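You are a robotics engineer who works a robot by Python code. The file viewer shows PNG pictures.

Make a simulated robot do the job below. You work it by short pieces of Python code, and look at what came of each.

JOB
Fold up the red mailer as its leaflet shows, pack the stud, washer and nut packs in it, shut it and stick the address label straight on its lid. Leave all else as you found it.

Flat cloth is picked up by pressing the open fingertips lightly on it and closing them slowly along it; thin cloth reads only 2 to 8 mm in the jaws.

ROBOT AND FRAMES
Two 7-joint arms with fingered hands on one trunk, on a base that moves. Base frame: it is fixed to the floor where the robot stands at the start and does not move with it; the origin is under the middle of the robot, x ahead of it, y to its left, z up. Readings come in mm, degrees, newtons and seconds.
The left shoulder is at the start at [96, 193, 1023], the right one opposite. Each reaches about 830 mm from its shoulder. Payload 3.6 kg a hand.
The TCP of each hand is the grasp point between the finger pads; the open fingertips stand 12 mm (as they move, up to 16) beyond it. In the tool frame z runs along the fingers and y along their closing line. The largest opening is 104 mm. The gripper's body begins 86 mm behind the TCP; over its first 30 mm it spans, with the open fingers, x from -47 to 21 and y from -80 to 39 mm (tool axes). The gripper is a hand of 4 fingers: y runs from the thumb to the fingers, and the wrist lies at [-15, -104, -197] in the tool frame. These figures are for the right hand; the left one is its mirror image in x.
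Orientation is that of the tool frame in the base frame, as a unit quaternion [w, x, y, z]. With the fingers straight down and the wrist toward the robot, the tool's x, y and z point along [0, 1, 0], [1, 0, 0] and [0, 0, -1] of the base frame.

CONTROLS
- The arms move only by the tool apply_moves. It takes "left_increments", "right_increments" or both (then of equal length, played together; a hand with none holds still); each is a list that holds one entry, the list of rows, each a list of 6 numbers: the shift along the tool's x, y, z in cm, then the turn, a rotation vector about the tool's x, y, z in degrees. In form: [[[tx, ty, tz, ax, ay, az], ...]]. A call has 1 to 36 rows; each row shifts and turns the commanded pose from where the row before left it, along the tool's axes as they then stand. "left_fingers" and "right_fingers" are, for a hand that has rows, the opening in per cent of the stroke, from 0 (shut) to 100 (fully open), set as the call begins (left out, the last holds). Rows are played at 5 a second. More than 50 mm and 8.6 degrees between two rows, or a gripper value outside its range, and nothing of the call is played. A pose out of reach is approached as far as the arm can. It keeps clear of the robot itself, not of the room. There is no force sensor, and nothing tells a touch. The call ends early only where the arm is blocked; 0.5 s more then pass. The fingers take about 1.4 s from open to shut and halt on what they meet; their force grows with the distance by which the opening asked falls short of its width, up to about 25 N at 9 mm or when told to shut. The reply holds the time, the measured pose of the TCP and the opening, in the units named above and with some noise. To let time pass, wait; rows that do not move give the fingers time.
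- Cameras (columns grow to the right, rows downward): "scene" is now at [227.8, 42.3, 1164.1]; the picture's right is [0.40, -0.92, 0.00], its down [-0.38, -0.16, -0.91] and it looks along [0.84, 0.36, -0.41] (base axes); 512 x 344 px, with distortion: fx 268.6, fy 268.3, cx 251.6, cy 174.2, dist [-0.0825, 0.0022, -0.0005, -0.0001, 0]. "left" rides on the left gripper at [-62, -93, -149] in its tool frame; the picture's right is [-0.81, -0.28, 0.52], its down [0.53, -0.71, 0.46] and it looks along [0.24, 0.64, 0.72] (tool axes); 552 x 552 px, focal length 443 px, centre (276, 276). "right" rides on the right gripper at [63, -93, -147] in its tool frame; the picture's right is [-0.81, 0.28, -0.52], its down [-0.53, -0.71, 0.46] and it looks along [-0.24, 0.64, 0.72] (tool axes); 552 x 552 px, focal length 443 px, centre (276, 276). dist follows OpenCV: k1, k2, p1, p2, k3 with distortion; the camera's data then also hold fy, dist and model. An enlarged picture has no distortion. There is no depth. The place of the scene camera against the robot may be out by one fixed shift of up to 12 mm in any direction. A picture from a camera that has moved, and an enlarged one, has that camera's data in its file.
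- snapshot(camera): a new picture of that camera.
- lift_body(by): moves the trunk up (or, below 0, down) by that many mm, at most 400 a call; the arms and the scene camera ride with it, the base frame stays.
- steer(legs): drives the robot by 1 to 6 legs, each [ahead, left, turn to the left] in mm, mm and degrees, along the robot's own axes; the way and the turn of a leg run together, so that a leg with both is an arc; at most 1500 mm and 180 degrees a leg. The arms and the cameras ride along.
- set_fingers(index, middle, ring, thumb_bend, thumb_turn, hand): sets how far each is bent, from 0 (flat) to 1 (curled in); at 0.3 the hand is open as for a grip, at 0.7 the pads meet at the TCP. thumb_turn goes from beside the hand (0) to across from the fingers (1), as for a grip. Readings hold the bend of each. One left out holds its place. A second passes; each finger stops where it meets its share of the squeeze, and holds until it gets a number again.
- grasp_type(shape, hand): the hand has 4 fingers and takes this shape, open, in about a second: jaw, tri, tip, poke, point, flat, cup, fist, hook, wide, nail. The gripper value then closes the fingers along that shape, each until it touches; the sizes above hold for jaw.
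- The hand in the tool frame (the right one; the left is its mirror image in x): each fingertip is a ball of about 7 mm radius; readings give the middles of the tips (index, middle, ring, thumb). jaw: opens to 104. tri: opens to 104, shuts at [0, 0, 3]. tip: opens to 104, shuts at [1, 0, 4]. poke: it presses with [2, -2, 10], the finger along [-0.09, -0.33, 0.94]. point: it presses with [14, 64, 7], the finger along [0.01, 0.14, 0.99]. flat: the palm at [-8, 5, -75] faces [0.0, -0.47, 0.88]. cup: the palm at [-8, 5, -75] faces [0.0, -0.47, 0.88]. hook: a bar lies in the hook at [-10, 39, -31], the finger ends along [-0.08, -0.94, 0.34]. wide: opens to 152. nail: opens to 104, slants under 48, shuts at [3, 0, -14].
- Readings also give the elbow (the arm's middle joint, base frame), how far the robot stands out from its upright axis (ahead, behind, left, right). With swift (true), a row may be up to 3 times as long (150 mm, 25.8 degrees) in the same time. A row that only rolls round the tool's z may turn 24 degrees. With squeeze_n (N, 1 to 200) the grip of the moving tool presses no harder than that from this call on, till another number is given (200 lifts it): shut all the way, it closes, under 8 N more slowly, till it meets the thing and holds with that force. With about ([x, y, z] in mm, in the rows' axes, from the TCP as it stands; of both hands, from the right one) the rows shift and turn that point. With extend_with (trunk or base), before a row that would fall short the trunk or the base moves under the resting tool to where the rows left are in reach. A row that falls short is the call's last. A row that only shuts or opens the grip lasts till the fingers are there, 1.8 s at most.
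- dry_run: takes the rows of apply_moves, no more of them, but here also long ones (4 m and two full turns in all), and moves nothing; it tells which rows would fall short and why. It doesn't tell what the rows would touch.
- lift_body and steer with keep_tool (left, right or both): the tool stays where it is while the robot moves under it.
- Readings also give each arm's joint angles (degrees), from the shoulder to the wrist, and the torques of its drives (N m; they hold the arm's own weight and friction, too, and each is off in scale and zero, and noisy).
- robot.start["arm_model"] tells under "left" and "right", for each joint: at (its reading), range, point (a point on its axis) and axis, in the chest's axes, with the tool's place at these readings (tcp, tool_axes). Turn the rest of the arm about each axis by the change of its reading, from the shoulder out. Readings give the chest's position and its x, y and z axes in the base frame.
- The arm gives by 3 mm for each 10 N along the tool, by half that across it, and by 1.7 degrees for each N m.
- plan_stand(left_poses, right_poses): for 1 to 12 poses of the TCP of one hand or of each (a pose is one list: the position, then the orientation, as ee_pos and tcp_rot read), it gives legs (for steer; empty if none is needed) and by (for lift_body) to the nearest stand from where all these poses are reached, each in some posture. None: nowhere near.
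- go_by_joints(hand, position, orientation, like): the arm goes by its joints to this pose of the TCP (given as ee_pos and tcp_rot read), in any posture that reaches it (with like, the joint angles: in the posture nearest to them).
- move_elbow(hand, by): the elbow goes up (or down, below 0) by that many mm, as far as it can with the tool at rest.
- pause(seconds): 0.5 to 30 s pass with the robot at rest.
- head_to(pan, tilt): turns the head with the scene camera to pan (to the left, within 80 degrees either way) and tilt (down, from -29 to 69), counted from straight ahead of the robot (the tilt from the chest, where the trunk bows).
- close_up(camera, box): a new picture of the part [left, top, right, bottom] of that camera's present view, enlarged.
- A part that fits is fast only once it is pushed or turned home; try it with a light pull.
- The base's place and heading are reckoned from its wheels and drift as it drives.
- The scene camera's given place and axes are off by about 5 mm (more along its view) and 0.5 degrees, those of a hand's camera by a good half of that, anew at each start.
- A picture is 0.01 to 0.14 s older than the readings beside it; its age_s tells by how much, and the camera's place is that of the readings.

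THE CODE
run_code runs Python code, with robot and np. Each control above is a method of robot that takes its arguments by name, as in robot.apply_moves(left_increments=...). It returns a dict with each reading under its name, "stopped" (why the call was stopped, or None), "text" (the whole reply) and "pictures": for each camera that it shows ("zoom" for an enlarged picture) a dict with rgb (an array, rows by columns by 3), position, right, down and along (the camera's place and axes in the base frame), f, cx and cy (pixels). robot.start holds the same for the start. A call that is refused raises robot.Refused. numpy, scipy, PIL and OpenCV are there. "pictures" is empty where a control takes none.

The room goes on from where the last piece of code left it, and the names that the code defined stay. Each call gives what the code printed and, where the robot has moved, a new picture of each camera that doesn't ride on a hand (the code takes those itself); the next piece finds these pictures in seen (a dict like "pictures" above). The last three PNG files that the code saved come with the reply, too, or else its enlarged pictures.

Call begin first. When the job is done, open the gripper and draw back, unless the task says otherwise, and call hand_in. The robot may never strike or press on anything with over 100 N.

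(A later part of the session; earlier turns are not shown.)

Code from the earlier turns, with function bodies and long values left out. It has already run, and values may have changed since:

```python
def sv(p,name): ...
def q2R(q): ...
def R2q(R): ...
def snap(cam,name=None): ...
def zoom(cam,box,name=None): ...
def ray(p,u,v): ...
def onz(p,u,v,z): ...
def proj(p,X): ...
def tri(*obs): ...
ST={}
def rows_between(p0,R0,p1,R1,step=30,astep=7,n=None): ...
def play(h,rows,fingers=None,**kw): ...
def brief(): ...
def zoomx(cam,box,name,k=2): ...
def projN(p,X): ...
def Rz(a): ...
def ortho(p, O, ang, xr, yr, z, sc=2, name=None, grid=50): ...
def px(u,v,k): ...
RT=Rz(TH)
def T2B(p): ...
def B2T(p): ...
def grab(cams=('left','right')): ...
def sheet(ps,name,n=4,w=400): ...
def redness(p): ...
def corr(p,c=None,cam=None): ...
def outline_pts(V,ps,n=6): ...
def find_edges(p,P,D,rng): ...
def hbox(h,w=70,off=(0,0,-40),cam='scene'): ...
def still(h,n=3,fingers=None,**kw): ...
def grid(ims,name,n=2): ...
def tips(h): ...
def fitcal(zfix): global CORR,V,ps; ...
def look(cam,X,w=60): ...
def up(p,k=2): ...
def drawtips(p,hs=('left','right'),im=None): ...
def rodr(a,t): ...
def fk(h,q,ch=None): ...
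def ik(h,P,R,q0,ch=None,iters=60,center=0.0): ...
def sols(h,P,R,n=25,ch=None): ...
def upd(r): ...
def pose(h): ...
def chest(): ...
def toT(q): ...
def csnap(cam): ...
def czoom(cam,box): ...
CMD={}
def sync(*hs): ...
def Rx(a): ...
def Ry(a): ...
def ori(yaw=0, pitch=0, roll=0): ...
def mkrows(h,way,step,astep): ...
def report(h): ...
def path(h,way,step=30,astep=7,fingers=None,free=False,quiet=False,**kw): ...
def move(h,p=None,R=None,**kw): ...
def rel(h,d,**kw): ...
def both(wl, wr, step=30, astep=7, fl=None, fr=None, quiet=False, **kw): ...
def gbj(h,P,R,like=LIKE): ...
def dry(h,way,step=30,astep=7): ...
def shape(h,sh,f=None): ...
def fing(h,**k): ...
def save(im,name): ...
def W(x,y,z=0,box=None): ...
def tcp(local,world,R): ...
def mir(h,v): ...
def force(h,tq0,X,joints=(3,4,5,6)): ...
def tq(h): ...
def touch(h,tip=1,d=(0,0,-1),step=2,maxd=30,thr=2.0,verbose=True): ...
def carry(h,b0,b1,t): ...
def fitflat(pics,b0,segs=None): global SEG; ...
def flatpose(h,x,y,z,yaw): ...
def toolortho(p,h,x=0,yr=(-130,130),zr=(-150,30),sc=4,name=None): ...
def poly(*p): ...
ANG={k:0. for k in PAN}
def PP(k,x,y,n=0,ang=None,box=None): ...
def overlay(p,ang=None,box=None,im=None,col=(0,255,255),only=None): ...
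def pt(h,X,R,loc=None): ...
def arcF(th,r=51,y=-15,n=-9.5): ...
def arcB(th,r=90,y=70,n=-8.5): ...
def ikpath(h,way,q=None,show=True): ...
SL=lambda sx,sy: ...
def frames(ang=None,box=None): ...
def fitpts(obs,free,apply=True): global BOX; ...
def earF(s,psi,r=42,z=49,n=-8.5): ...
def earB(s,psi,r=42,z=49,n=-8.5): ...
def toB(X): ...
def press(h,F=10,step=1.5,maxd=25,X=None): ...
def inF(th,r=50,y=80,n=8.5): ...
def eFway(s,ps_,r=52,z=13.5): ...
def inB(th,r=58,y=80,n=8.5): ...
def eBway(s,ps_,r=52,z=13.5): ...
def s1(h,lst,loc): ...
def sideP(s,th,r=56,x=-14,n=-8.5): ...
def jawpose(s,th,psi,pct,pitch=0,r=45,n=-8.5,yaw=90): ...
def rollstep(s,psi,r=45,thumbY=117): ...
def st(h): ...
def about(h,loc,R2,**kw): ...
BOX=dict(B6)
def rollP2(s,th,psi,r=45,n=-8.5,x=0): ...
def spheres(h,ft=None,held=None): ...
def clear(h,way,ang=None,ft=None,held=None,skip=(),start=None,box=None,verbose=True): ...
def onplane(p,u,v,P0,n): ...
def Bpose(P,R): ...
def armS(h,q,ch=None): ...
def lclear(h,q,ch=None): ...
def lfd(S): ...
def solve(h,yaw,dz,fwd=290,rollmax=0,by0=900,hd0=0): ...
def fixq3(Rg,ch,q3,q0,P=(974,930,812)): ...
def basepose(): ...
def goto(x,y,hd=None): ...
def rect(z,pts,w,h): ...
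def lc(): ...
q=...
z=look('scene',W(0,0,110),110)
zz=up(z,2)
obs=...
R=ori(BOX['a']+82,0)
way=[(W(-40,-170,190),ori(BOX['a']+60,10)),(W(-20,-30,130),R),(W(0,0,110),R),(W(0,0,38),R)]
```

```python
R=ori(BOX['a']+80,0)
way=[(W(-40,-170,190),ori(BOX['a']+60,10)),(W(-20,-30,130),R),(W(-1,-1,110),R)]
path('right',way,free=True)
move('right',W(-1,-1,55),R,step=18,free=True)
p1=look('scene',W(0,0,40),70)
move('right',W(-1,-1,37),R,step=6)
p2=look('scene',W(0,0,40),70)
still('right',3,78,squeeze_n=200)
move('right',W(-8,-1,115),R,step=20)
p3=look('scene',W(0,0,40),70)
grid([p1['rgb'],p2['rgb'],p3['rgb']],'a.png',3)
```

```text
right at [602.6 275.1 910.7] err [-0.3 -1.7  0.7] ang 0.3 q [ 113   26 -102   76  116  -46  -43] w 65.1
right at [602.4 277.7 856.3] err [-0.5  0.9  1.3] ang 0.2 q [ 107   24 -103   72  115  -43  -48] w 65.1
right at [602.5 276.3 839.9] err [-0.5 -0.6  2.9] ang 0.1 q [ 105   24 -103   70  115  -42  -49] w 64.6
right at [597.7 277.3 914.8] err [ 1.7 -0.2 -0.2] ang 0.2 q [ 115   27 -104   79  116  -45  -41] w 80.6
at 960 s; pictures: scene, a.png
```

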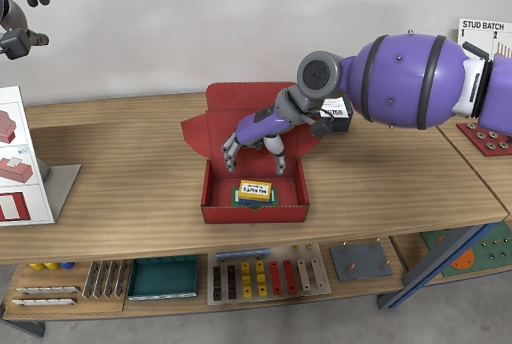

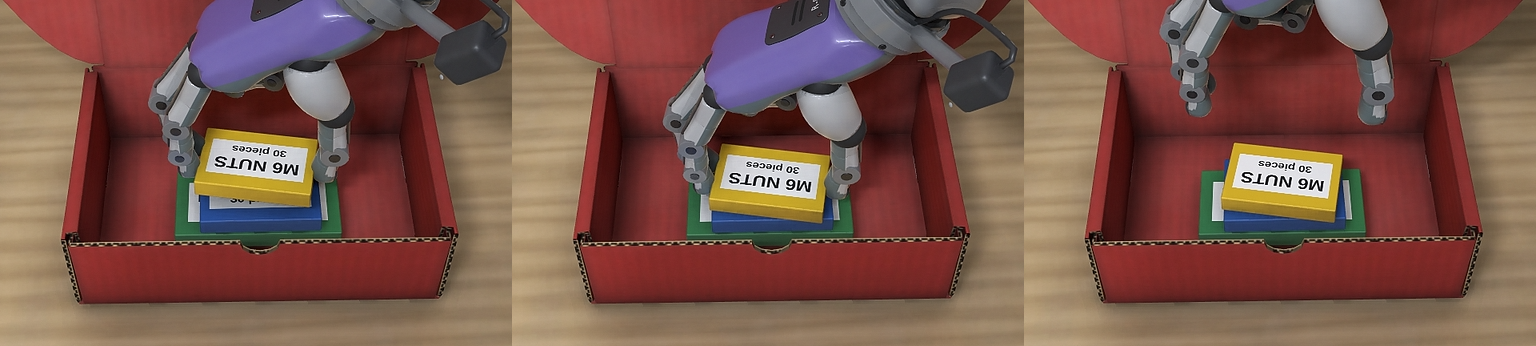

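```python
A=BOX['a'];R0=ori(A,0)
G=PP('tuck',282,60);print(toB(G),toB(PP('tuck',319,60)))
way=[(W(-35,-10,190),ori(A+70,0)),(W(-10,10,290),ori(A+25,0)),(G+[0,0,72],R0)]
clear('right',way);dry('right',way+[(G+[0,0,4],R0)]);ikpath('right',way+[(G+[0,0,4],R0)])
shape('left','point');print(ST['left_fingertips'],ST['left_bend']);print(pose('left'))
def wingpt(k,th,r=43,x=208,gap=0):
    s=1 if k=='wL' else -1
    return PP(k,x,s*(97.5+r),-(8.3+gap),ang={k:th})
RL=ori(A,-5,-62)
wl=[pt('left',wingpt('wL',0,gap=12)+Rz(A)@[0,45,60],RL),pt('left',wingpt('wL',0,gap=12)+Rz(A)@[0,35,0],RL),pt('left',wingpt('wL',0,gap=12),RL)]
clear('left',wl);dry('left',wl);q=ikpath('left',wl)
for th in(0,45,90,120,145):
    w=pt('left',wingpt('wL',th),RL);print(th,clear('left',[w],ang={'wL':th},start=w,verbose=False),clear('left',[w],ang={'wL':th},start=w,skip=['wL'],verbose=False));q=ikpath('left',[w],q);print(lfd(armS('left',q)).min())
```

```text
[ 78.1  60.  216.4] [ 80.4  60.  253.4]
right clear [(33.4, 'f2', 'lid', 0.0), (43.4, 'f1', 'tuck', 0.77), (22.9, 'f0', 'tuck', 0.54)]
every row is in reach
right fingertips at the last pose, as now bent (base frame): [[629.0, 506.0, 1016.0], [632.0, 490.0, 1016.0], [581.0, 465.0, 1076.0], [535.0, 483.0, 1017.0]]
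[ 98.  33. -67.  95.  84. -68. -13.] 0.0 0.0 [ 340.3  -32.5 1123.2]
[113.  25. -69.  99.  64. -84.  45.] 0.0 0.0 [ 369.9    0.6 1190.7]
[118.   5. -75.  67.  54. -86.  58.] 0.0 0.0 [ 401.3  110.4 1214.7]
[110.   6. -76.  70.  47. -82.  61.] 0.0 0.0 [ 400.2  105.  1169.7]
[[-13.9, 67.2, -3.0], [10.0, -7.8, -52.4], [25.9, -10.1, -57.6], [-17.9, 34.2, -26.9]] [0.25, 0.96, 0.97, 0.99, 0.58]
(array([ 655.4,  583.3, 1199.3]), array([[-0.1,  0.6,  0.8],
       [ 1. ,  0. ,  0.1],
       [-0. ,  0.8, -0.6]]))
left clear [(46.2, 'f0', 'wL', 1.0), (27.2, 'f0', 'wL', 1.0), (6.4, 'th', 'wL', 1.0)]
every row is in reach
left fingertips at the last pose, as now bent (base frame): [[590.0, 577.0, 943.0], [510.0, 626.0, 948.0], [505.0, 639.0, 938.0], [555.0, 594.0, 960.0]]
[ 64.  50. -30.  82. 108. -52.  18.] 0.0 0.0 [ 306.4  737.4 1045.9]
[ 55.  38. -15.  77.  96. -59.  13.] 0.0 0.0 [298.5 691.2 989.2]
[ 54.  33. -14.  81.  89. -58.  17.] 0.0 0.0 [299.  672.1 975.5]
0 [(4.0, 'f0', 'wL', 0.0)] [(39.4, 'f0', 'lid', 1.0)]
[ 51.  34. -13.  85.  88. -58.  19.] 0.0 0.0 [288.6 678.2 972.1]
114.1768819164464
45 [(5.0, 'f0', 'wL', 0.0)] [(36.2, 'f0', 'lid', 1.0)]
[ 45.  37. -12.  94.  88. -55.  23.] 0.0 0.0 [261.3 695.1 967. ]
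139.09848504303304
90 [(3.2, 'f0', 'wL', 1.0)] [(32.3, 'f0', 'lid', 0.0)]
[ 43.  38. -15. 101.  84. -51.  30.] 0.0 0.0 [250.9 699.3 964.6]
170.4356537707063
120 [(0.9, 'f0', 'wL', 1.0)] [(23.4, 'f0', 'lid', 1.0)]
[ 44.  38. -20. 102.  81. -49.  33.] 0.0 0.0 [258.3 695.4 965.6]
186.2542655477202
145 [(-1.3, 'f0', 'wL', 0.0)] [(11.7, 'f0', 'lid', 1.0)]
[ 48.  37. -23. 100.  79. -47.  35.] 0.0 0.0 [271.  688.1 967.6]
193.5579109020004
at 962 s; pictures: scene
```

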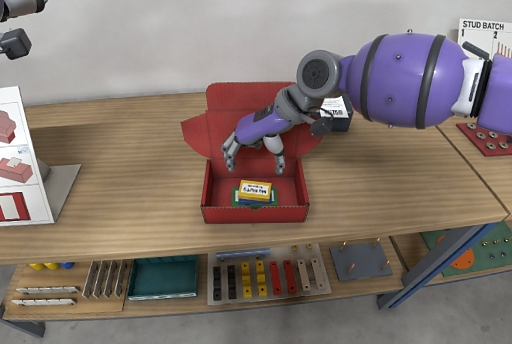

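```python
still('right',1,40)
path('right',way,free=True)
move('right',G+[0,0,45],R0,free=True)
z=look('scene',G,70);pr=csnap('right')
print([toB(t) for t in tips('right')])
grid([overlay(z),overlay(pr)],'a.png',2)
```

```text
right at [ 689.5  329.3 1089.6] err [ 2.  -0.4  1.2] ang 0.2 q [ 141    3 -115   67   89  -62   67] w 42.1
right at [ 688.1  329.1 1061.6] err [ 0.6 -0.7  0.2] ang 0.2 q [ 139    3 -116   69   86  -60   70] w 42.1
[array([106.9,  67.9, 258. ]), array([106.8,  50. , 258.7]), array([ 71.7,  33.5, 315.9]), array([ 51.6,  59.4, 258.5])]
at 968 s; pictures: scene, a.png
```

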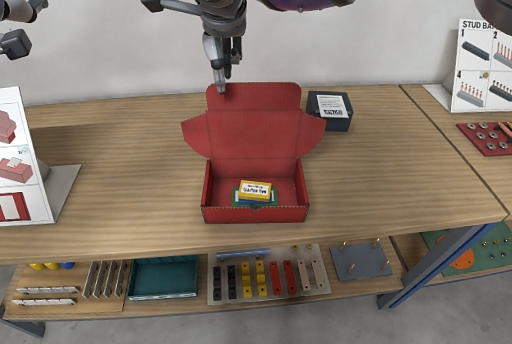

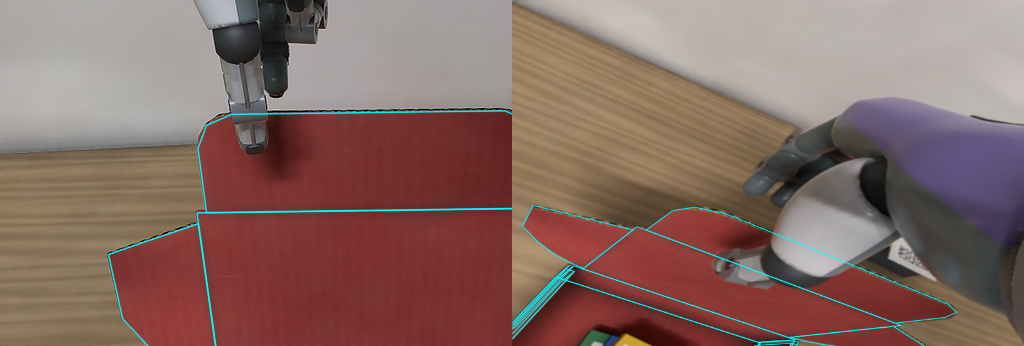

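```python
move('right',G+[0,0,3],R0,step=15,free=True)
still('right',6,0,squeeze_n=14);print([toB(t) for t in tips('right')])
loc=np.array(ST['left_fingertips'][0])
wl=[pt('left',wingpt('wL',0,gap=12)+Rz(A)@[-40,120,150],ori(A,15,-35),loc),pt('left',wingpt('wL',0,gap=12)+Rz(A)@[0,55,50],RL,loc),pt('left',wingpt('wL',0,gap=12)+Rz(A)@[0,35,0],RL,loc)]
clear('left',wl);q=None
for w in wl: q=ikpath('left',[w],q,show=False);print(lfd(armS('left',q)).min())
path('left',wl,free=True)
move('left',*pt('left',wingpt('wL',0,gap=8),RL,loc),step=12,free=True)
z0=look('scene',W(30,60,140),100)
path('left',[pt('left',wingpt('wL',th),RL,loc) for th in range(0,61,10)],step=8)
z1=look('scene',W(30,60,140),100)
grid([overlay(z0),overlay(z1,{'wL':60})],'a.png',2)
```

```text
right at [ 687.2  331.7 1021.7] err [-0.3  1.9  2.3] ang 0.3 q [ 134    3 -116   70   80  -59   74] w 42.1
[array([ 82.1,  69.3, 216.1]), array([ 81.2,  51. , 217.9]), array([ 73.5,  35.1, 286.5]), array([ 68.9,  60.7, 218.1])]
left clear [(156.2, 'f0', 'wL', 1.0), (43.5, 'f0', 'wL', 1.0), (22.3, 'f0', 'wL', 1.0)]
157.4113671533429
89.73888944075995
81.88283162535896
left at [653.8 459.3 932.1] err [ 1.  -1.2  0.2] ang 0.2 q [ 62  48 -36  78 113 -46   9] w 0.0
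left at [645.3 426.2 933.3] err [-0.2  0.1  1.2] ang 0.2 q [ 61  47 -38  83 108 -42  16] w 0.0
left at [595.8 418.2 935.3] err [0.8 1.5 0.1] ang 0.4 q [ 54  54 -38  97 104 -35  23] w 0.0
at 979 s; pictures: scene, a.png
```

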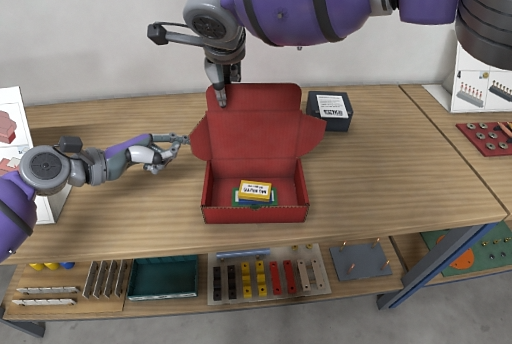

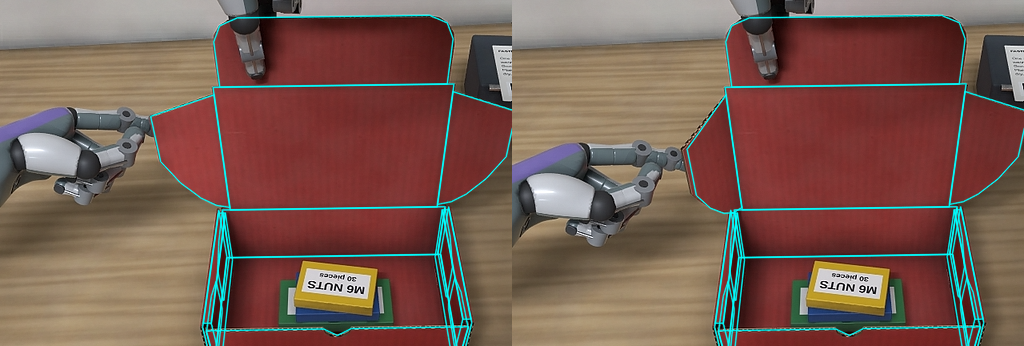

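```python
path('left',[pt('left',wingpt('wL',th,r=40),RL,loc) for th in range(70,111,10)],step=8)
z0=look('scene',W(30,60,140),80)
path('left',[pt('left',wingpt('wL',th,r=40),RL,loc) for th in (120,130,137,143)],step=6)
z1=look('scene',W(30,60,140),80)
path('left',[pt('left',wingpt('wL',th,r=40),RL,loc) for th in (130,115,100,85,70)],step=8)
z2=look('scene',W(30,60,140),80)
grid([overlay(z0,{'wL':110}),overlay(z1,{'wL':143}),overlay(z2,{'wL':95})],'a.png',3)
```

```text
left at [583.2 384.5 935.3] err [-1.1  1.5 -0.3] ang 0.3 q [ 57  54 -44 102  96 -30  33] w 96.1
left at [590.  362.5 936.5] err [-1.9  1.4  1.5] ang 0.4 q [ 59  50 -46 100  91 -30  37] w 0.0
left at [591.2 409.  935.9] err [-1.4 -0.7  0.6] ang 0.2 q [ 55  54 -40  98 103 -33  25] w 0.0
at 984 s; pictures: scene, a.png
```

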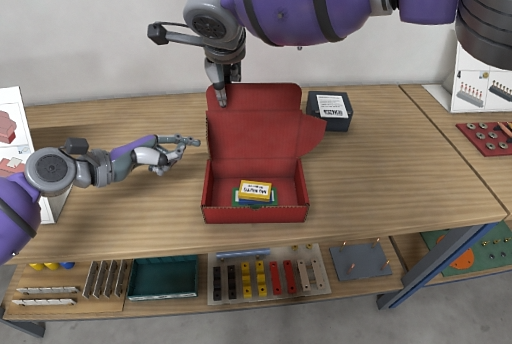

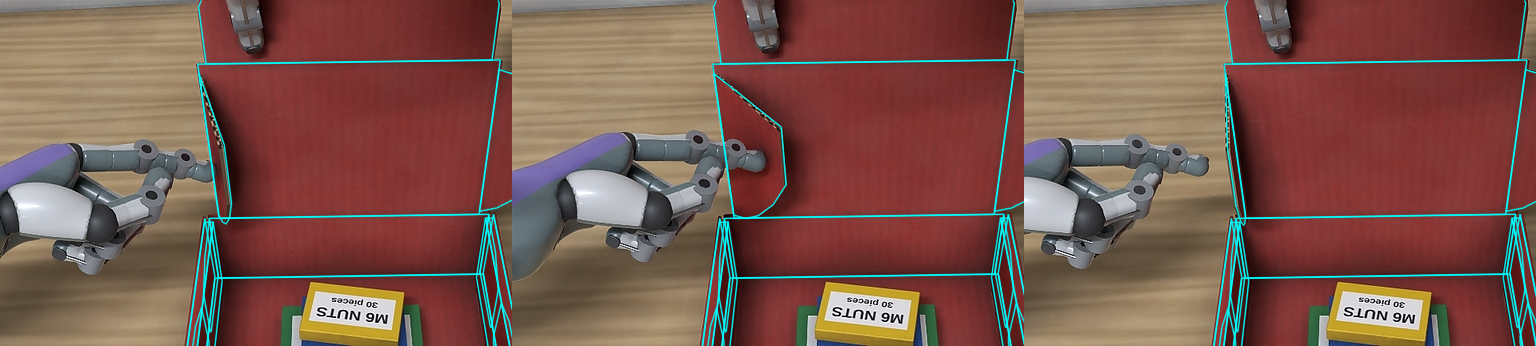

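```python
ANG['wL']=96
rel('left',Rz(A)@[-20,50,30])
still('right',3,40,squeeze_n=200);rel('right',[0,0,58])
RR=ori(A,-5,62)
wr=[(W(40,-120,290),ori(A,5,10)),(W(0,-260,230),ori(A,10,40))]
wl=[(W(-20,230,260),ori(A,10,-30)),(W(20,170,300),ori(A,5,-10))]
clear('right',wr);clear('left',wl);dry('right',wr);dry('left',wl)
both(wl,wr)
shape('left','tri',40);shape('right','point',0)
print(ST['right_fingertips'])
G=PP('tuck',282,-60)
way=[(G+[0,0,72],R0),(G+[0,0,45],R0)]
clear('left',way);dry('left',way+[(G,R0)]);ikpath('left',way);
```

```text
left at [574.9 462.  964.2] err [-2.7  0.6 -1.1] ang 0.2 q [ 49  62 -32 102 113 -37  19] w 0.0
right at [ 685.6  329.  1075.7] err [-1.8 -1.5 -2.6] ang 0.2 q [ 138    4 -112   69   84  -64   68] w 41.1
right clear [(19.8, 'f1', 'tuck', 0.4), (42.4, 'f0', 'tuck', 0.0)]
left clear [(68.9, 'f0', 'wL', 0.0), (85.0, 'f0', 'tuck', 1.0)]
every row is in reach
right fingertips at the last pose, as now bent (base frame): [[582.0, 173.0, 1035.0], [584.0, 159.0, 1024.0], [547.0, 107.0, 1054.0], [527.0, 163.0, 1023.0]]
every row is in reach
left fingertips at the last pose, as now bent (base frame): [[571.0, 589.0, 1108.0], [493.0, 609.0, 1154.0], [488.0, 625.0, 1157.0], [538.0, 584.0, 1132.0]]
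left at [ 639.2  445.2 1100.1] err [-1.3  0.3  0.1] ang 0.1 q [ 98  47 -49 108  57 -87  53] w 0.0
right at [ 574.8   16.2 1028.9] err [-3.8 -2.7 -1.1] ang 0.2 q [ 133   77 -117  105  103  -21   35] w 41.1
[[14.6, 62.1, 0.7], [-9.7, -6.7, -56.3], [-25.1, -9.2, -61.2], [18.1, 31.5, -27.7]]
left clear [(27.5, 'f1', 'tuck', 0.68), (17.7, 'f1', 'tuck', 1.0)]
every row is in reach
left fingertips at the last pose, as now bent (base frame): [[630.0, 369.0, 1012.0], [627.0, 387.0, 1012.0], [590.0, 397.0, 1071.0], [572.0, 369.0, 1013.0]]
[117.   4. -74.  66.  52. -87.  59.] 0.0 0.0 [ 443.7  483.2 1210.9]
[114.   4. -75.  68.  50. -85.  61.] 0.0 0.0 [ 444.5  486.8 1195.4]
at 997 s; pictures: scene
```

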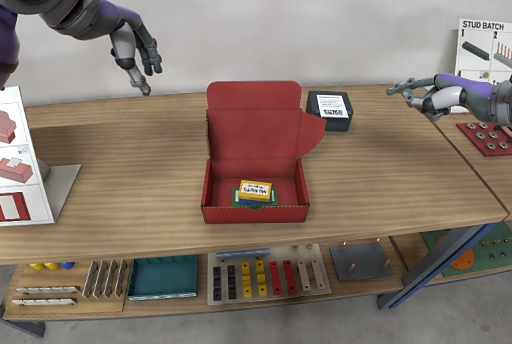

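```python
upd(robot.move_elbow(hand='right',by=-150));report('right')
path('left',way,free=True)
move('left',G+[0,0,3],R0,step=15,free=True)
still('left',6,0,squeeze_n=14);print([toB(t) for t in tips('left')])
loc=np.array(ST['right_fingertips'][0])
wr=[pt('right',wingpt('wR',0,gap=12)+Rz(A)@[0,-55,50],RR,loc),pt('right',wingpt('wR',0,gap=12)+Rz(A)@[0,-35,0],RR,loc)]
assert min(c[0] for c in clear('right',wr))>8
dry('right',wr)
path('right',wr,free=True)
move('right',*pt('right',wingpt('wR',0,gap=8),RR,loc),step=12,free=True)
z0=look('scene',W(30,-60,140),100)
path('right',[pt('right',wingpt('wR',th),RR,loc) for th in range(0,61,10)],step=8)
z1=look('scene',W(30,-60,140),100)
grid([overlay(z0),overlay(z1,{'wR':60})],'a.png',2)
```

```text
right at [ 575.4   17.3 1029.3] err [-3.2 -1.7 -0.7] ang 0.4 q [ 52  61 -13 105  79 -53  36] w 0.1
left at [ 676.1  210.9 1060.8] err [ 0.3  0.6 -0.6] ang 0.4 q [110   3 -67  68  43 -89  57] w 41.1
left at [ 675.1  211.8 1024. ] err [-0.7  1.4  4.6] ang 0.7 q [106   4 -68  70  40 -87  58] w 41.1
[array([ 83.9, -69. , 218.3]), array([ 83.2, -50.5, 219.6]), array([ 71.3, -34.3, 286.4]), array([ 71.1, -59. , 219.9])]
right clear [(43.5, 'f0', 'wR', 1.0), (22.3, 'f0', 'wR', 1.0)]
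every row is in reach
right fingertips at the last pose, as now bent (base frame): [[635.0, 259.0, 940.0], [582.0, 183.0, 948.0], [582.0, 170.0, 938.0], [609.0, 230.0, 957.0]]
right at [614.2  86.8 929.9] err [-3.3 -0.9 -1.4] ang 0.3 q [ 57  38 -18  74  98 -60  10] w 0.1
right at [617.5 123.1 930.6] err [ 0.6  0.2 -0.9] ang 0.3 q [ 56  37 -20  80  94 -56  16] w 0.1
right at [567.4 141.6 935.1] err [-1.8 -0.4  0.5] ang 0.5 q [ 46  42 -18  95  92 -51  24] w 96.0
at 1011 s; pictures: scene, a.png
```

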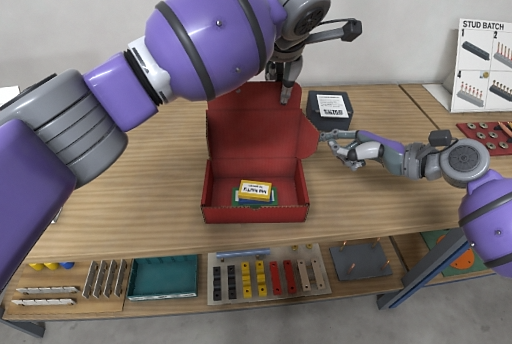

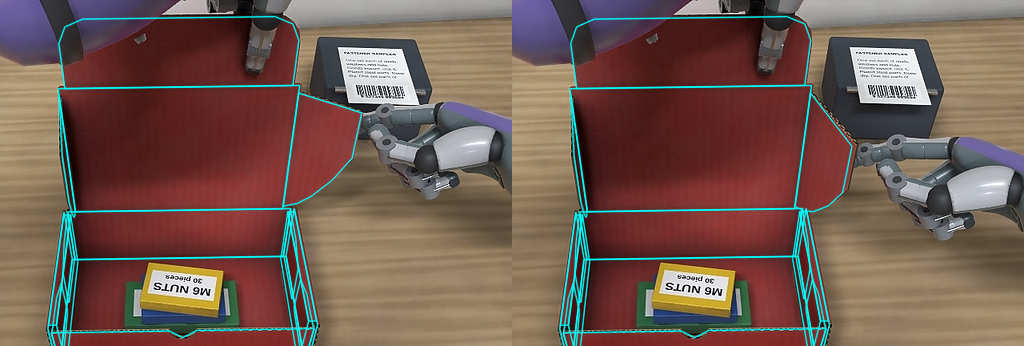

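```python
path('right',[pt('right',wingpt('wR',th,r=40),RR,loc) for th in range(70,111,10)],step=8)
z0=look('scene',W(30,-60,140),80)
path('right',[pt('right',wingpt('wR',th,r=40),RR,loc) for th in (120,130,137,143)],step=6)
z1=look('scene',W(30,-60,140),80)
path('right',[pt('right',wingpt('wR',th,r=40),RR,loc) for th in (130,115,100,85,70)],step=8)
z2=look('scene',W(30,-60,140),80)
grid([overlay(z0,{'wR':110}),overlay(z1,{'wR':143}),overlay(z2,{'wR':95})],'a.png',3)
```

```text
right at [564.8 175.6 936.2] err [-0.6 -1.5  1.2] ang 0.5 q [ 46  40 -20  99  86 -49  30] w 96.0
right at [576.2 194.3 935.8] err [-0.9 -2.8  1.4] ang 0.6 q [ 48  37 -23  98  83 -48  32] w 96.0
right at [567.8 147.  934.2] err [-0.5 -2.3 -0.5] ang 0.4 q [ 46  41 -18  95  92 -51  24] w 0.1
at 1017 s; pictures: scene, a.png
```

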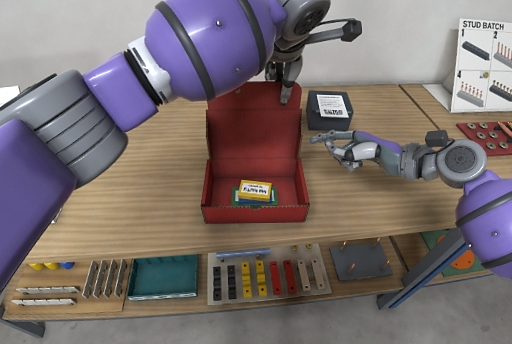

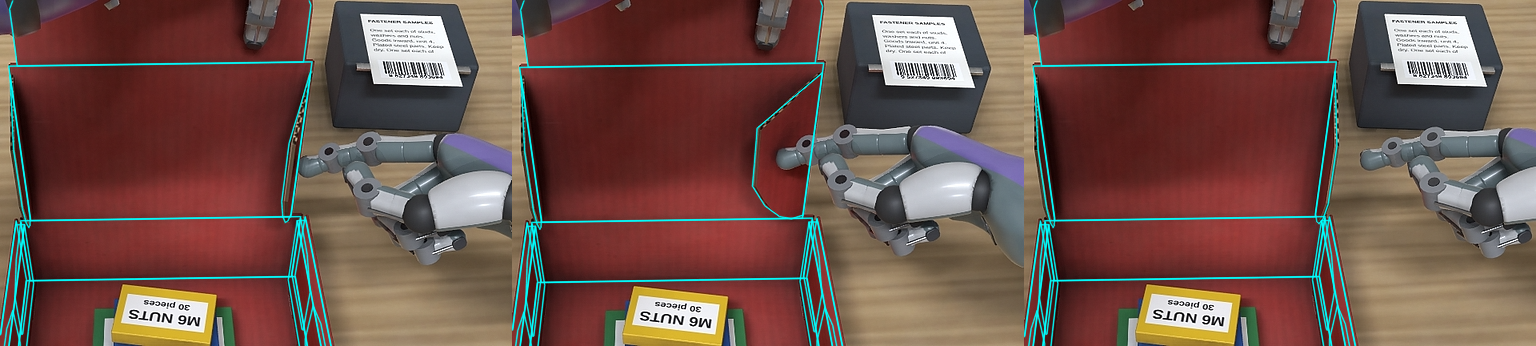

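```python
ANG['wR']=95
rel('right',Rz(A)@[-20,-70,30])
still('left',3,30,squeeze_n=200)
GX=298;GY=10
G=PP('tuck',GX,GY)
move('left',G+[0,0,4],R0,step=15,free=True)
still('left',6,0,squeeze_n=14);print([toB(t) for t in tips('left')],toB(G))
def tuckpose(tau,lid):
    ang={'tuck':tau,'lid':lid};X=PP('tuck',GX,GY,0,ang=ang);R_=ori(A,tau+lid+ANG['back']-90+3.5*(1-min(1,tau/20)))
    return tcp([0,0,4],X,R_),R_
TS=[(5,2),(12,4),(20,4),(30,2),(40,0),(50,-3),(60,-7),(70,-11),(80,-15),(90,-19),(100,-22),(108,-24)]
way=[tuckpose(*t) for t in TS]
for t,w in zip(TS,way):
    if t[0] in(20,60,108): print(t,clear('left',[w],ang={'tuck':t[0],'lid':t[1]},start=w,skip=['tuck'],verbose=False),toB(w[0]))
dry('left',way);q=ikpath('left',way[3::4]);S=armS('left',q);print((S[:,2]-S[:,3]).min())
```

```text
right at [542.7  80.9 964.9] err [ 1.2 -0.8  0.2] ang 0.4 q [ 42  49 -10  96 102 -56  19] w 0.1
left at [ 683.9  281.2 1033.6] err [ 0.2  1.3 -2.8] ang 0.5 q [104  15 -66  79  43 -88  55] w 32.0
[array([ 81.3,   3.5, 229.7]), array([ 81.1,  22.2, 229.9]), array([ 75.1,  36.7, 298.7]), array([ 68.6,  11.3, 231.5])] [ 79.1  10.  232.4]
(20, 4) [(29.7, 'f0', 'lid', 1.0)] [ 48.9  10.  233.6]
(60, -7) [(29.7, 'f0', 'lid', 1.0)] [ 57.2  10.  219.9]
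(108, -24) [(15.5, 'wrist', 'front', 1.0)] [ 85.1  10.  188.3]
every row is in reach
left fingertips at the last pose, as now bent (base frame): [[602.0, 436.0, 991.0], [599.0, 453.0, 991.0], [528.0, 457.0, 993.0], [598.0, 443.0, 978.0]]
[ 91.  23. -71. 109.   6. -87.  72.] 0.0 0.0 [ 418.3  594.2 1084.3]
[ 63.  18. -58. 105. -43. -65.  72.] 0.0 0.0 [337.2 575.8 964.2]
[ 59.  13. -60.  80. -91. -59. 112.] 0.0 0.0 [318.6 551.1 945.5]
857.7072692549335
at 1025 s; pictures: scene
```

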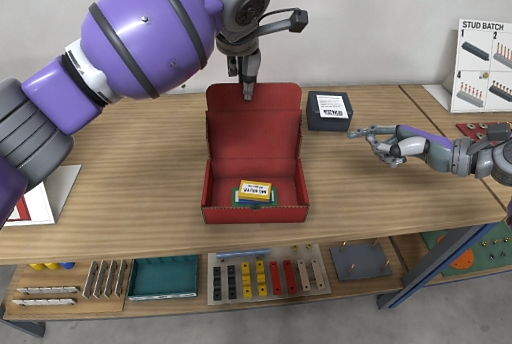

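```python
path('left',way[:7],step=8,astep=5)
a_={'tuck':60,'lid':-7}
z=look('scene',W(30,0,140),110);pr=csnap('right')
grid([overlay(z,a_),overlay(pr,a_)],'a.png',2);print(ST['left_grip_width'],RT.T@np.array(ST['left_elbow']))
```

```text
left at [ 660.8  281.4 1026.6] err [-1.1 -0.7  6.7] ang 0.7 q [ 90  26 -85 110 -22 -83  88] w 1.0
1.0 [ 408.1  605.1 1071.4]
at 1028 s; pictures: scene, a.png
```

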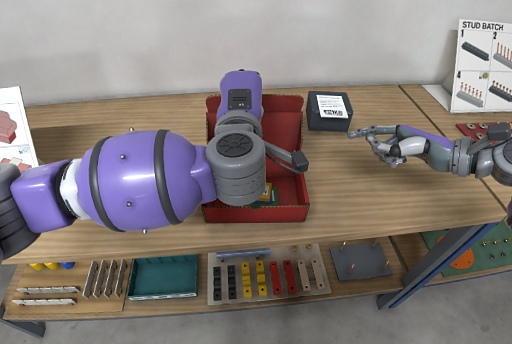

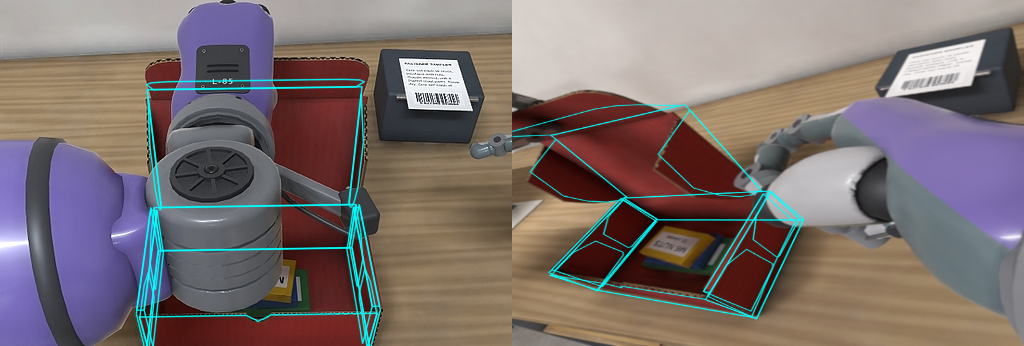

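```python
print(ST['left_fingertips'],[toB(t) for t in tips('left')])
zz=up(z,2)
move('right',CMD['right'][0]+Rz(A)@[30,-30,70],ori(A,-25,75))
pr=csnap('right');save(overlay(up(pr,2),a_),'a.png');save(overlay(zz,a_),'b.png')
```

```text
[[-9.0, 5.8, 3.5], [9.5, 6.1, 4.5], [25.0, -3.4, -65.9], [0.5, -7.1, 0.8]] [array([ 62.5,   0.3, 229. ]), array([ 63.5,  18.8, 228.4]), array([  2.6,  34.7, 264.9]), array([ 52.3,   9.7, 220.6])]
right at [ 571.4   47.8 1033.9] err [ 2.9 -1.1 -0.8] ang 0.1 q [ 73  40 -18  55 115 -91   7] w 0.1
at 1030 s; pictures: scene, a.png, b.png
```

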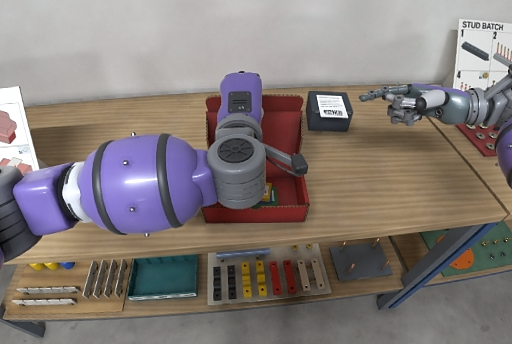

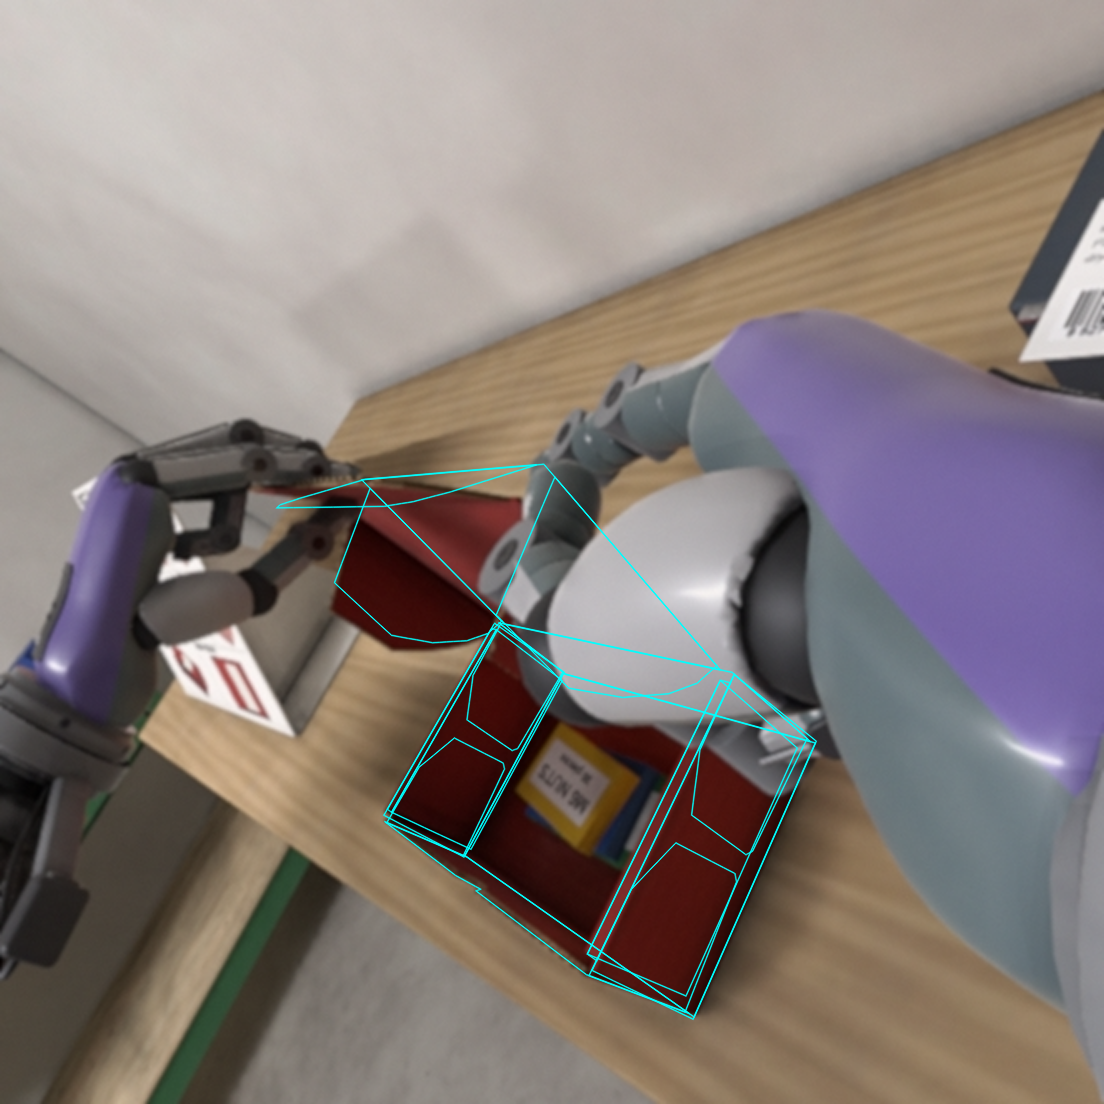

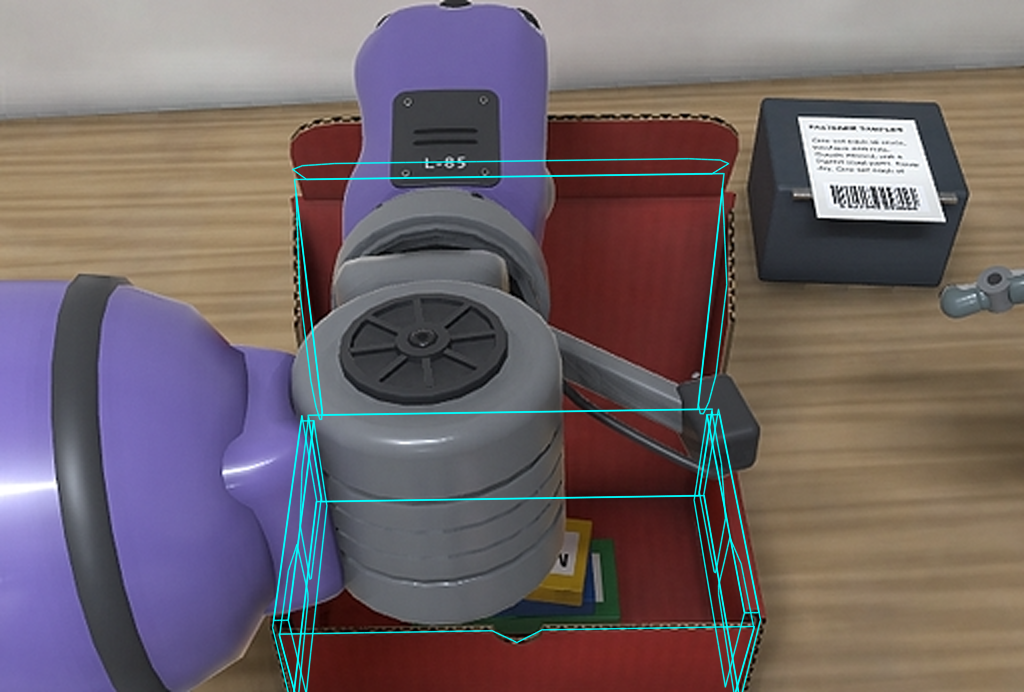

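```python
ANG.update(tuck=35,lid=0)
obs=[(zz,'lid',261,-97.5,734,196),(zz,'lid',261,97.5,289,199),(zz,'tuck',319,-72,700,117),(zz,'tuck',319,72,320,121)]
fitpts(obs,['lid','tuck'])
F=frames()['tuck'];T_=tips('left');m=(T_[3]*0.5+T_[0]*0.33+T_[1]*0.17);print('pin in tuck coords',F[0].T@(m-F[1]),'loc',pose('left')[1].T@(m-pose('left')[0]))
save(overlay(zz),'b.png')
```

```text
{'lid': 2.1, 'tuck': 23.9} {'c': [604.0, 277.7], 'a': -5.6} res [3.4 3.1 7.2 9.5]
pin in tuck coords [292.5   8.9  -0.7] loc [-0.6 -0.2  2.3]
at 1030 s; pictures: b.png
```

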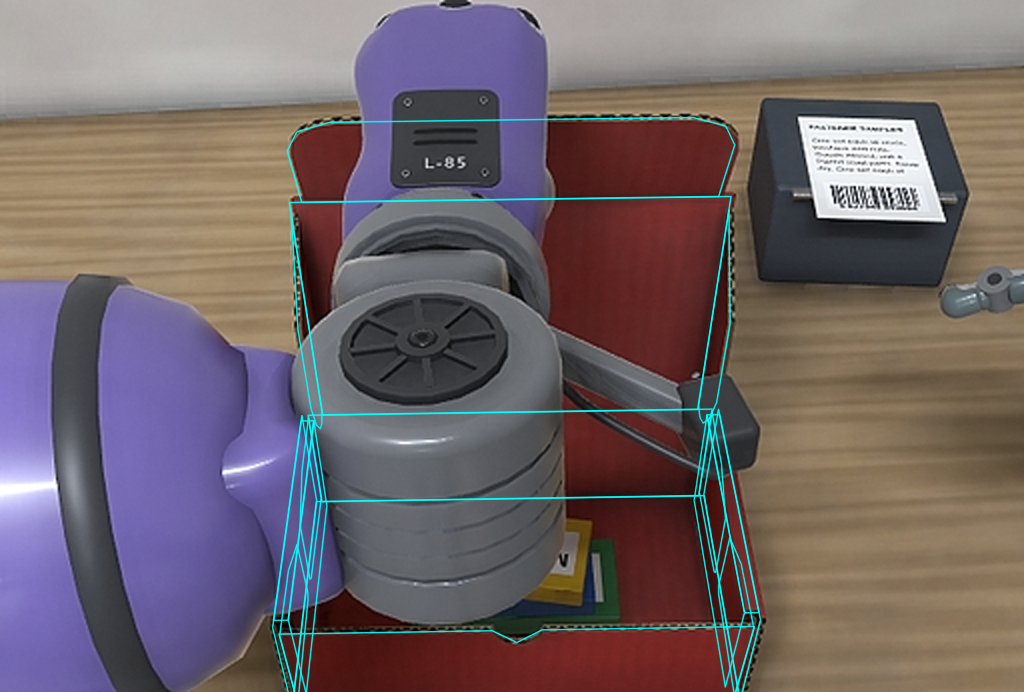

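```python
sync('left');GX=292.5;GY=9
def tuckpose(tau,lid):
    ang={'tuck':tau,'lid':lid};X=PP('tuck',GX,GY,0,ang=ang);R_=ori(A,np.clip(tau+lid-2,51,76))
    return tcp([-.6,-.2,2.3],X,R_),R_
path('left',[tuckpose(*t) for t in[(35,0),(45,-2),(55,-5),(65,-9),(75,-13)]],step=6,astep=4)
a_={'tuck':75,'lid':-13}
zz=up(look('scene',W(30,0,140),110),2)
save(overlay(zz,a_),'b.png');print(ST['left_grip_width'])
```

```text
left at [ 678.9  280.3 1005.3] err [ 1.1  0.2 -3.1] ang 0.7 q [ 87  24 -89 101 -36 -79  97] w 1.8
1.8
at 1032 s; pictures: scene, b.png
```

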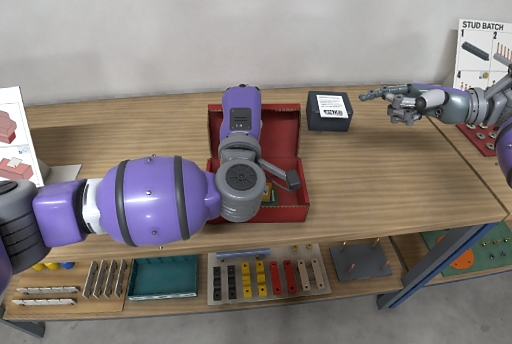

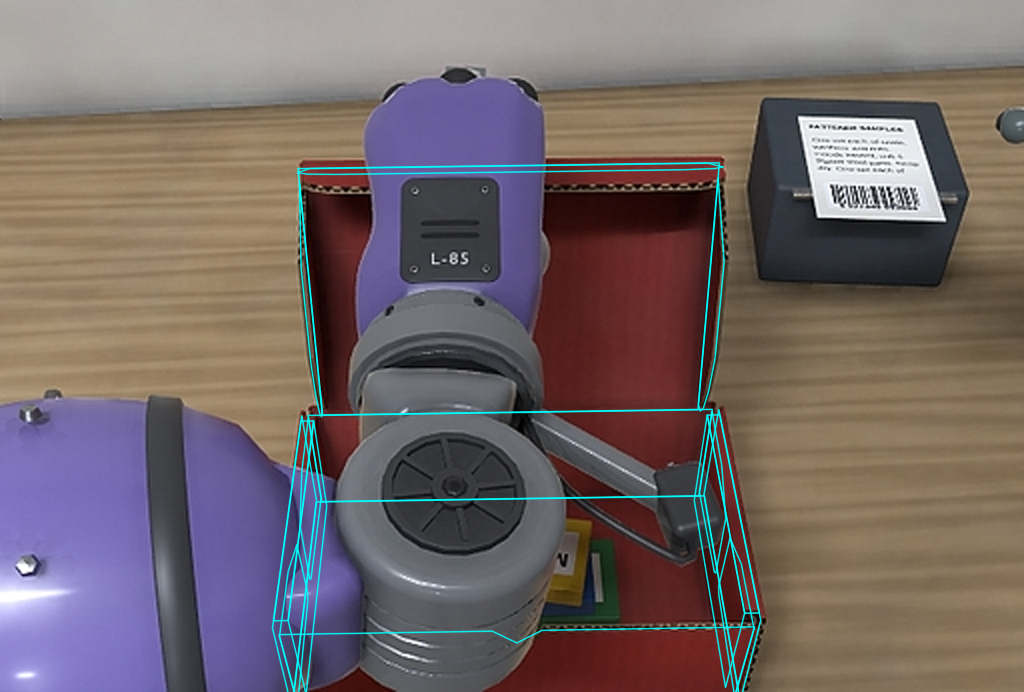

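```python
ANG.update(tuck=85,lid=-14)
obs=[(zz,'lid',261,-97.5,725,160),(zz,'lid',261,97.5,299,163),(zz,'tuck',319,-72,693,185),(zz,'tuck',319,72,333,189)]
fitpts(obs,['lid','tuck'])
def pin():
    F=frames()['tuck'];T_=tips('left');m=(T_[3]*0.5+T_[0]*0.33+T_[1]*0.17);a=F[0].T@(m-F[1]);l=pose('left')[1].T@(m-pose('left')[0]);print('pin',a,'loc',l);return a,l
a,l=pin();sync('left');GX=a[0];GY=a[1];GN=a[2]
def tuckpose(tau,lid):
    ang={'tuck':tau,'lid':lid};X=PP('tuck',GX,GY,GN,ang=ang);R_=ori(A,np.clip(tau+lid-6,60,74))
    return tcp(l,X,R_),R_
t0,l0=ANG['tuck'],ANG['lid']
way=[tuckpose(t0+(104-t0)*s,l0+(-23-l0)*s) for s in(.33,.66,1)]
print(clear('left',way,ang={'tuck':104,'lid':-23},skip=['tuck']))
path('left',way,step=5,astep=3)
a_={'tuck':104,'lid':-23}
zz=up(look('scene',W(30,0,140),110),2)
save(overlay(zz,a_),'b.png');print(ST['left_grip_width'])
```

```text
{'lid': -12.4, 'tuck': 80.0} {'c': [604.0, 277.7], 'a': -5.6} res [6.5 6.4 9.7 5.6]
pin [288.2   8.9   0.2] loc [-1.1 -1.3  3. ]
left clear [(34.1, 'f0', 'lid', 1.0), (26.4, 'f0', 'lid', 1.0), (17.8, 'th', 'lid', 1.0)]
[(34.1, 'f0', 'lid', 1.0), (26.4, 'f0', 'lid', 1.0), (17.8, 'th', 'lid', 1.0)]
left at [699.2 278.7 991.2] err [0.2 0.3 0.6] ang 0.6 q [ 84  20 -94  86 -55 -79 111] w 1.7
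1.7
at 1033 s; pictures: scene, b.png
```

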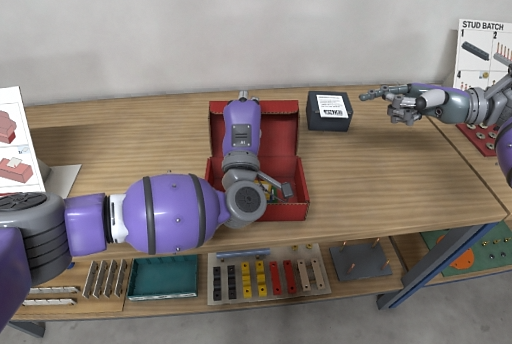

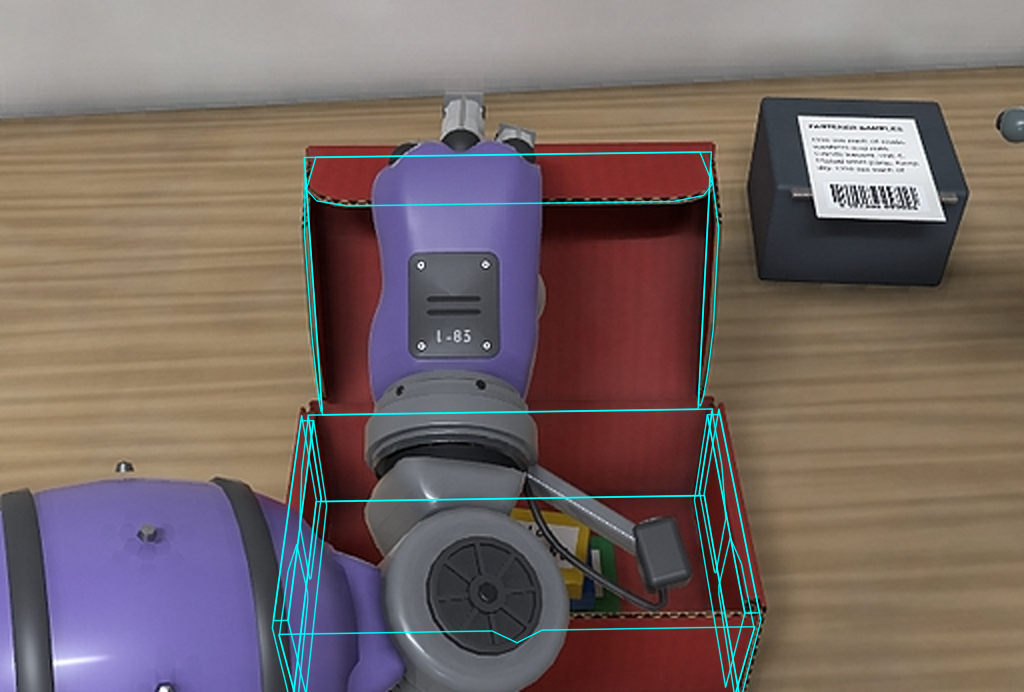

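```python
BOX['c']=W(7,0,0)[:2]
def tuckpose(tau,lid):
    ang={'tuck':tau,'lid':lid};X=PP('tuck',GX,GY,GN,ang=ang);R_=ori(A,np.clip(tau+lid-2,58,74))
    return tcp(l,X,R_),R_
path('left',[tuckpose(*t) for t in[(95,-17),(82,-10),(70,-4),(64,-2)]],step=6,astep=3)
still('left',3,35,squeeze_n=200)
P_,R_=CMD['left'];move('left',P_-R_[:,2]*60,R_,step=15)
path('left',[(W(-40,150,260),ori(A,45,-20)),(W(-20,240,240),ori(A,25,-40))])
zz=up(look('scene',W(30,0,140),110),2);pr=csnap('right')
ANG.update(tuck=62,lid=-2)
save(overlay(zz),'b.png')
```

```text
left at [ 663.6  281.8 1009.1] err [-0.4  0.  -2.3] ang 0.7 q [ 87  25 -88 105 -35 -81  95] w 0.5
left at [ 613.6  286.4 1038.1] err [ 1.4 -0.5 -3.3] ang 1.0 q [ 86  27 -88 118 -35 -90  88] w 37.7
left at [ 615.5  518.3 1036.1] err [ 1.   0.5 -3.9] ang 0.9 q [ 87  82 -71 123  28 -27 102] w 37.7
at 1042 s; pictures: scene, b.png
```

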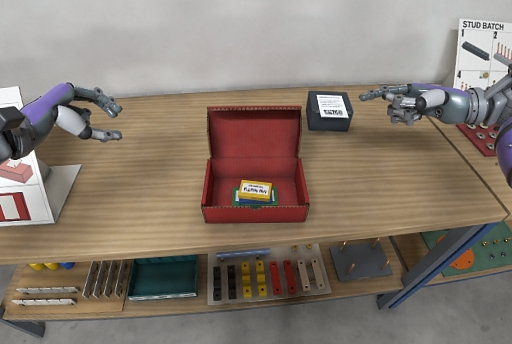

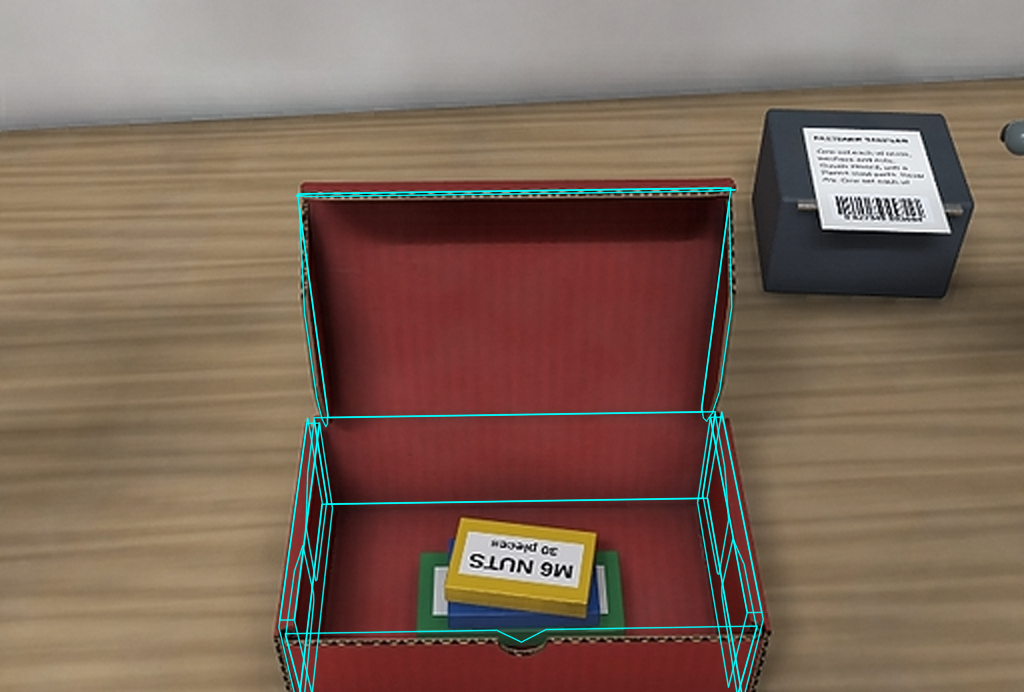

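```python
upd(robot.move_elbow(hand='left',by=-90));report('left')
move('right',W(-60,-230,150),ori(A+30,5,45),free=True)
zz=up(look('scene',W(0,0,100),95),2);pr=csnap('right');pl=csnap('left')
save(overlay(zz),'a.png');save(overlay(up(pr,2)),'b.png');save(overlay(up(pl,2)),'c.png')
```

```text
left at [ 615.9  518.7 1036.2] err [ 1.4  0.9 -3.8] ang 0.8 q [ 40  69 -16 123  44 -38  74] w 37.7
right at [530.5  52.4 950.8] err [ 1.7 -1.6  0.8] ang 0.3 q [ 55  49 -16  83 104 -75  -8] w 0.1
at 1046 s; pictures: scene, a.png, b.png, c.png
```

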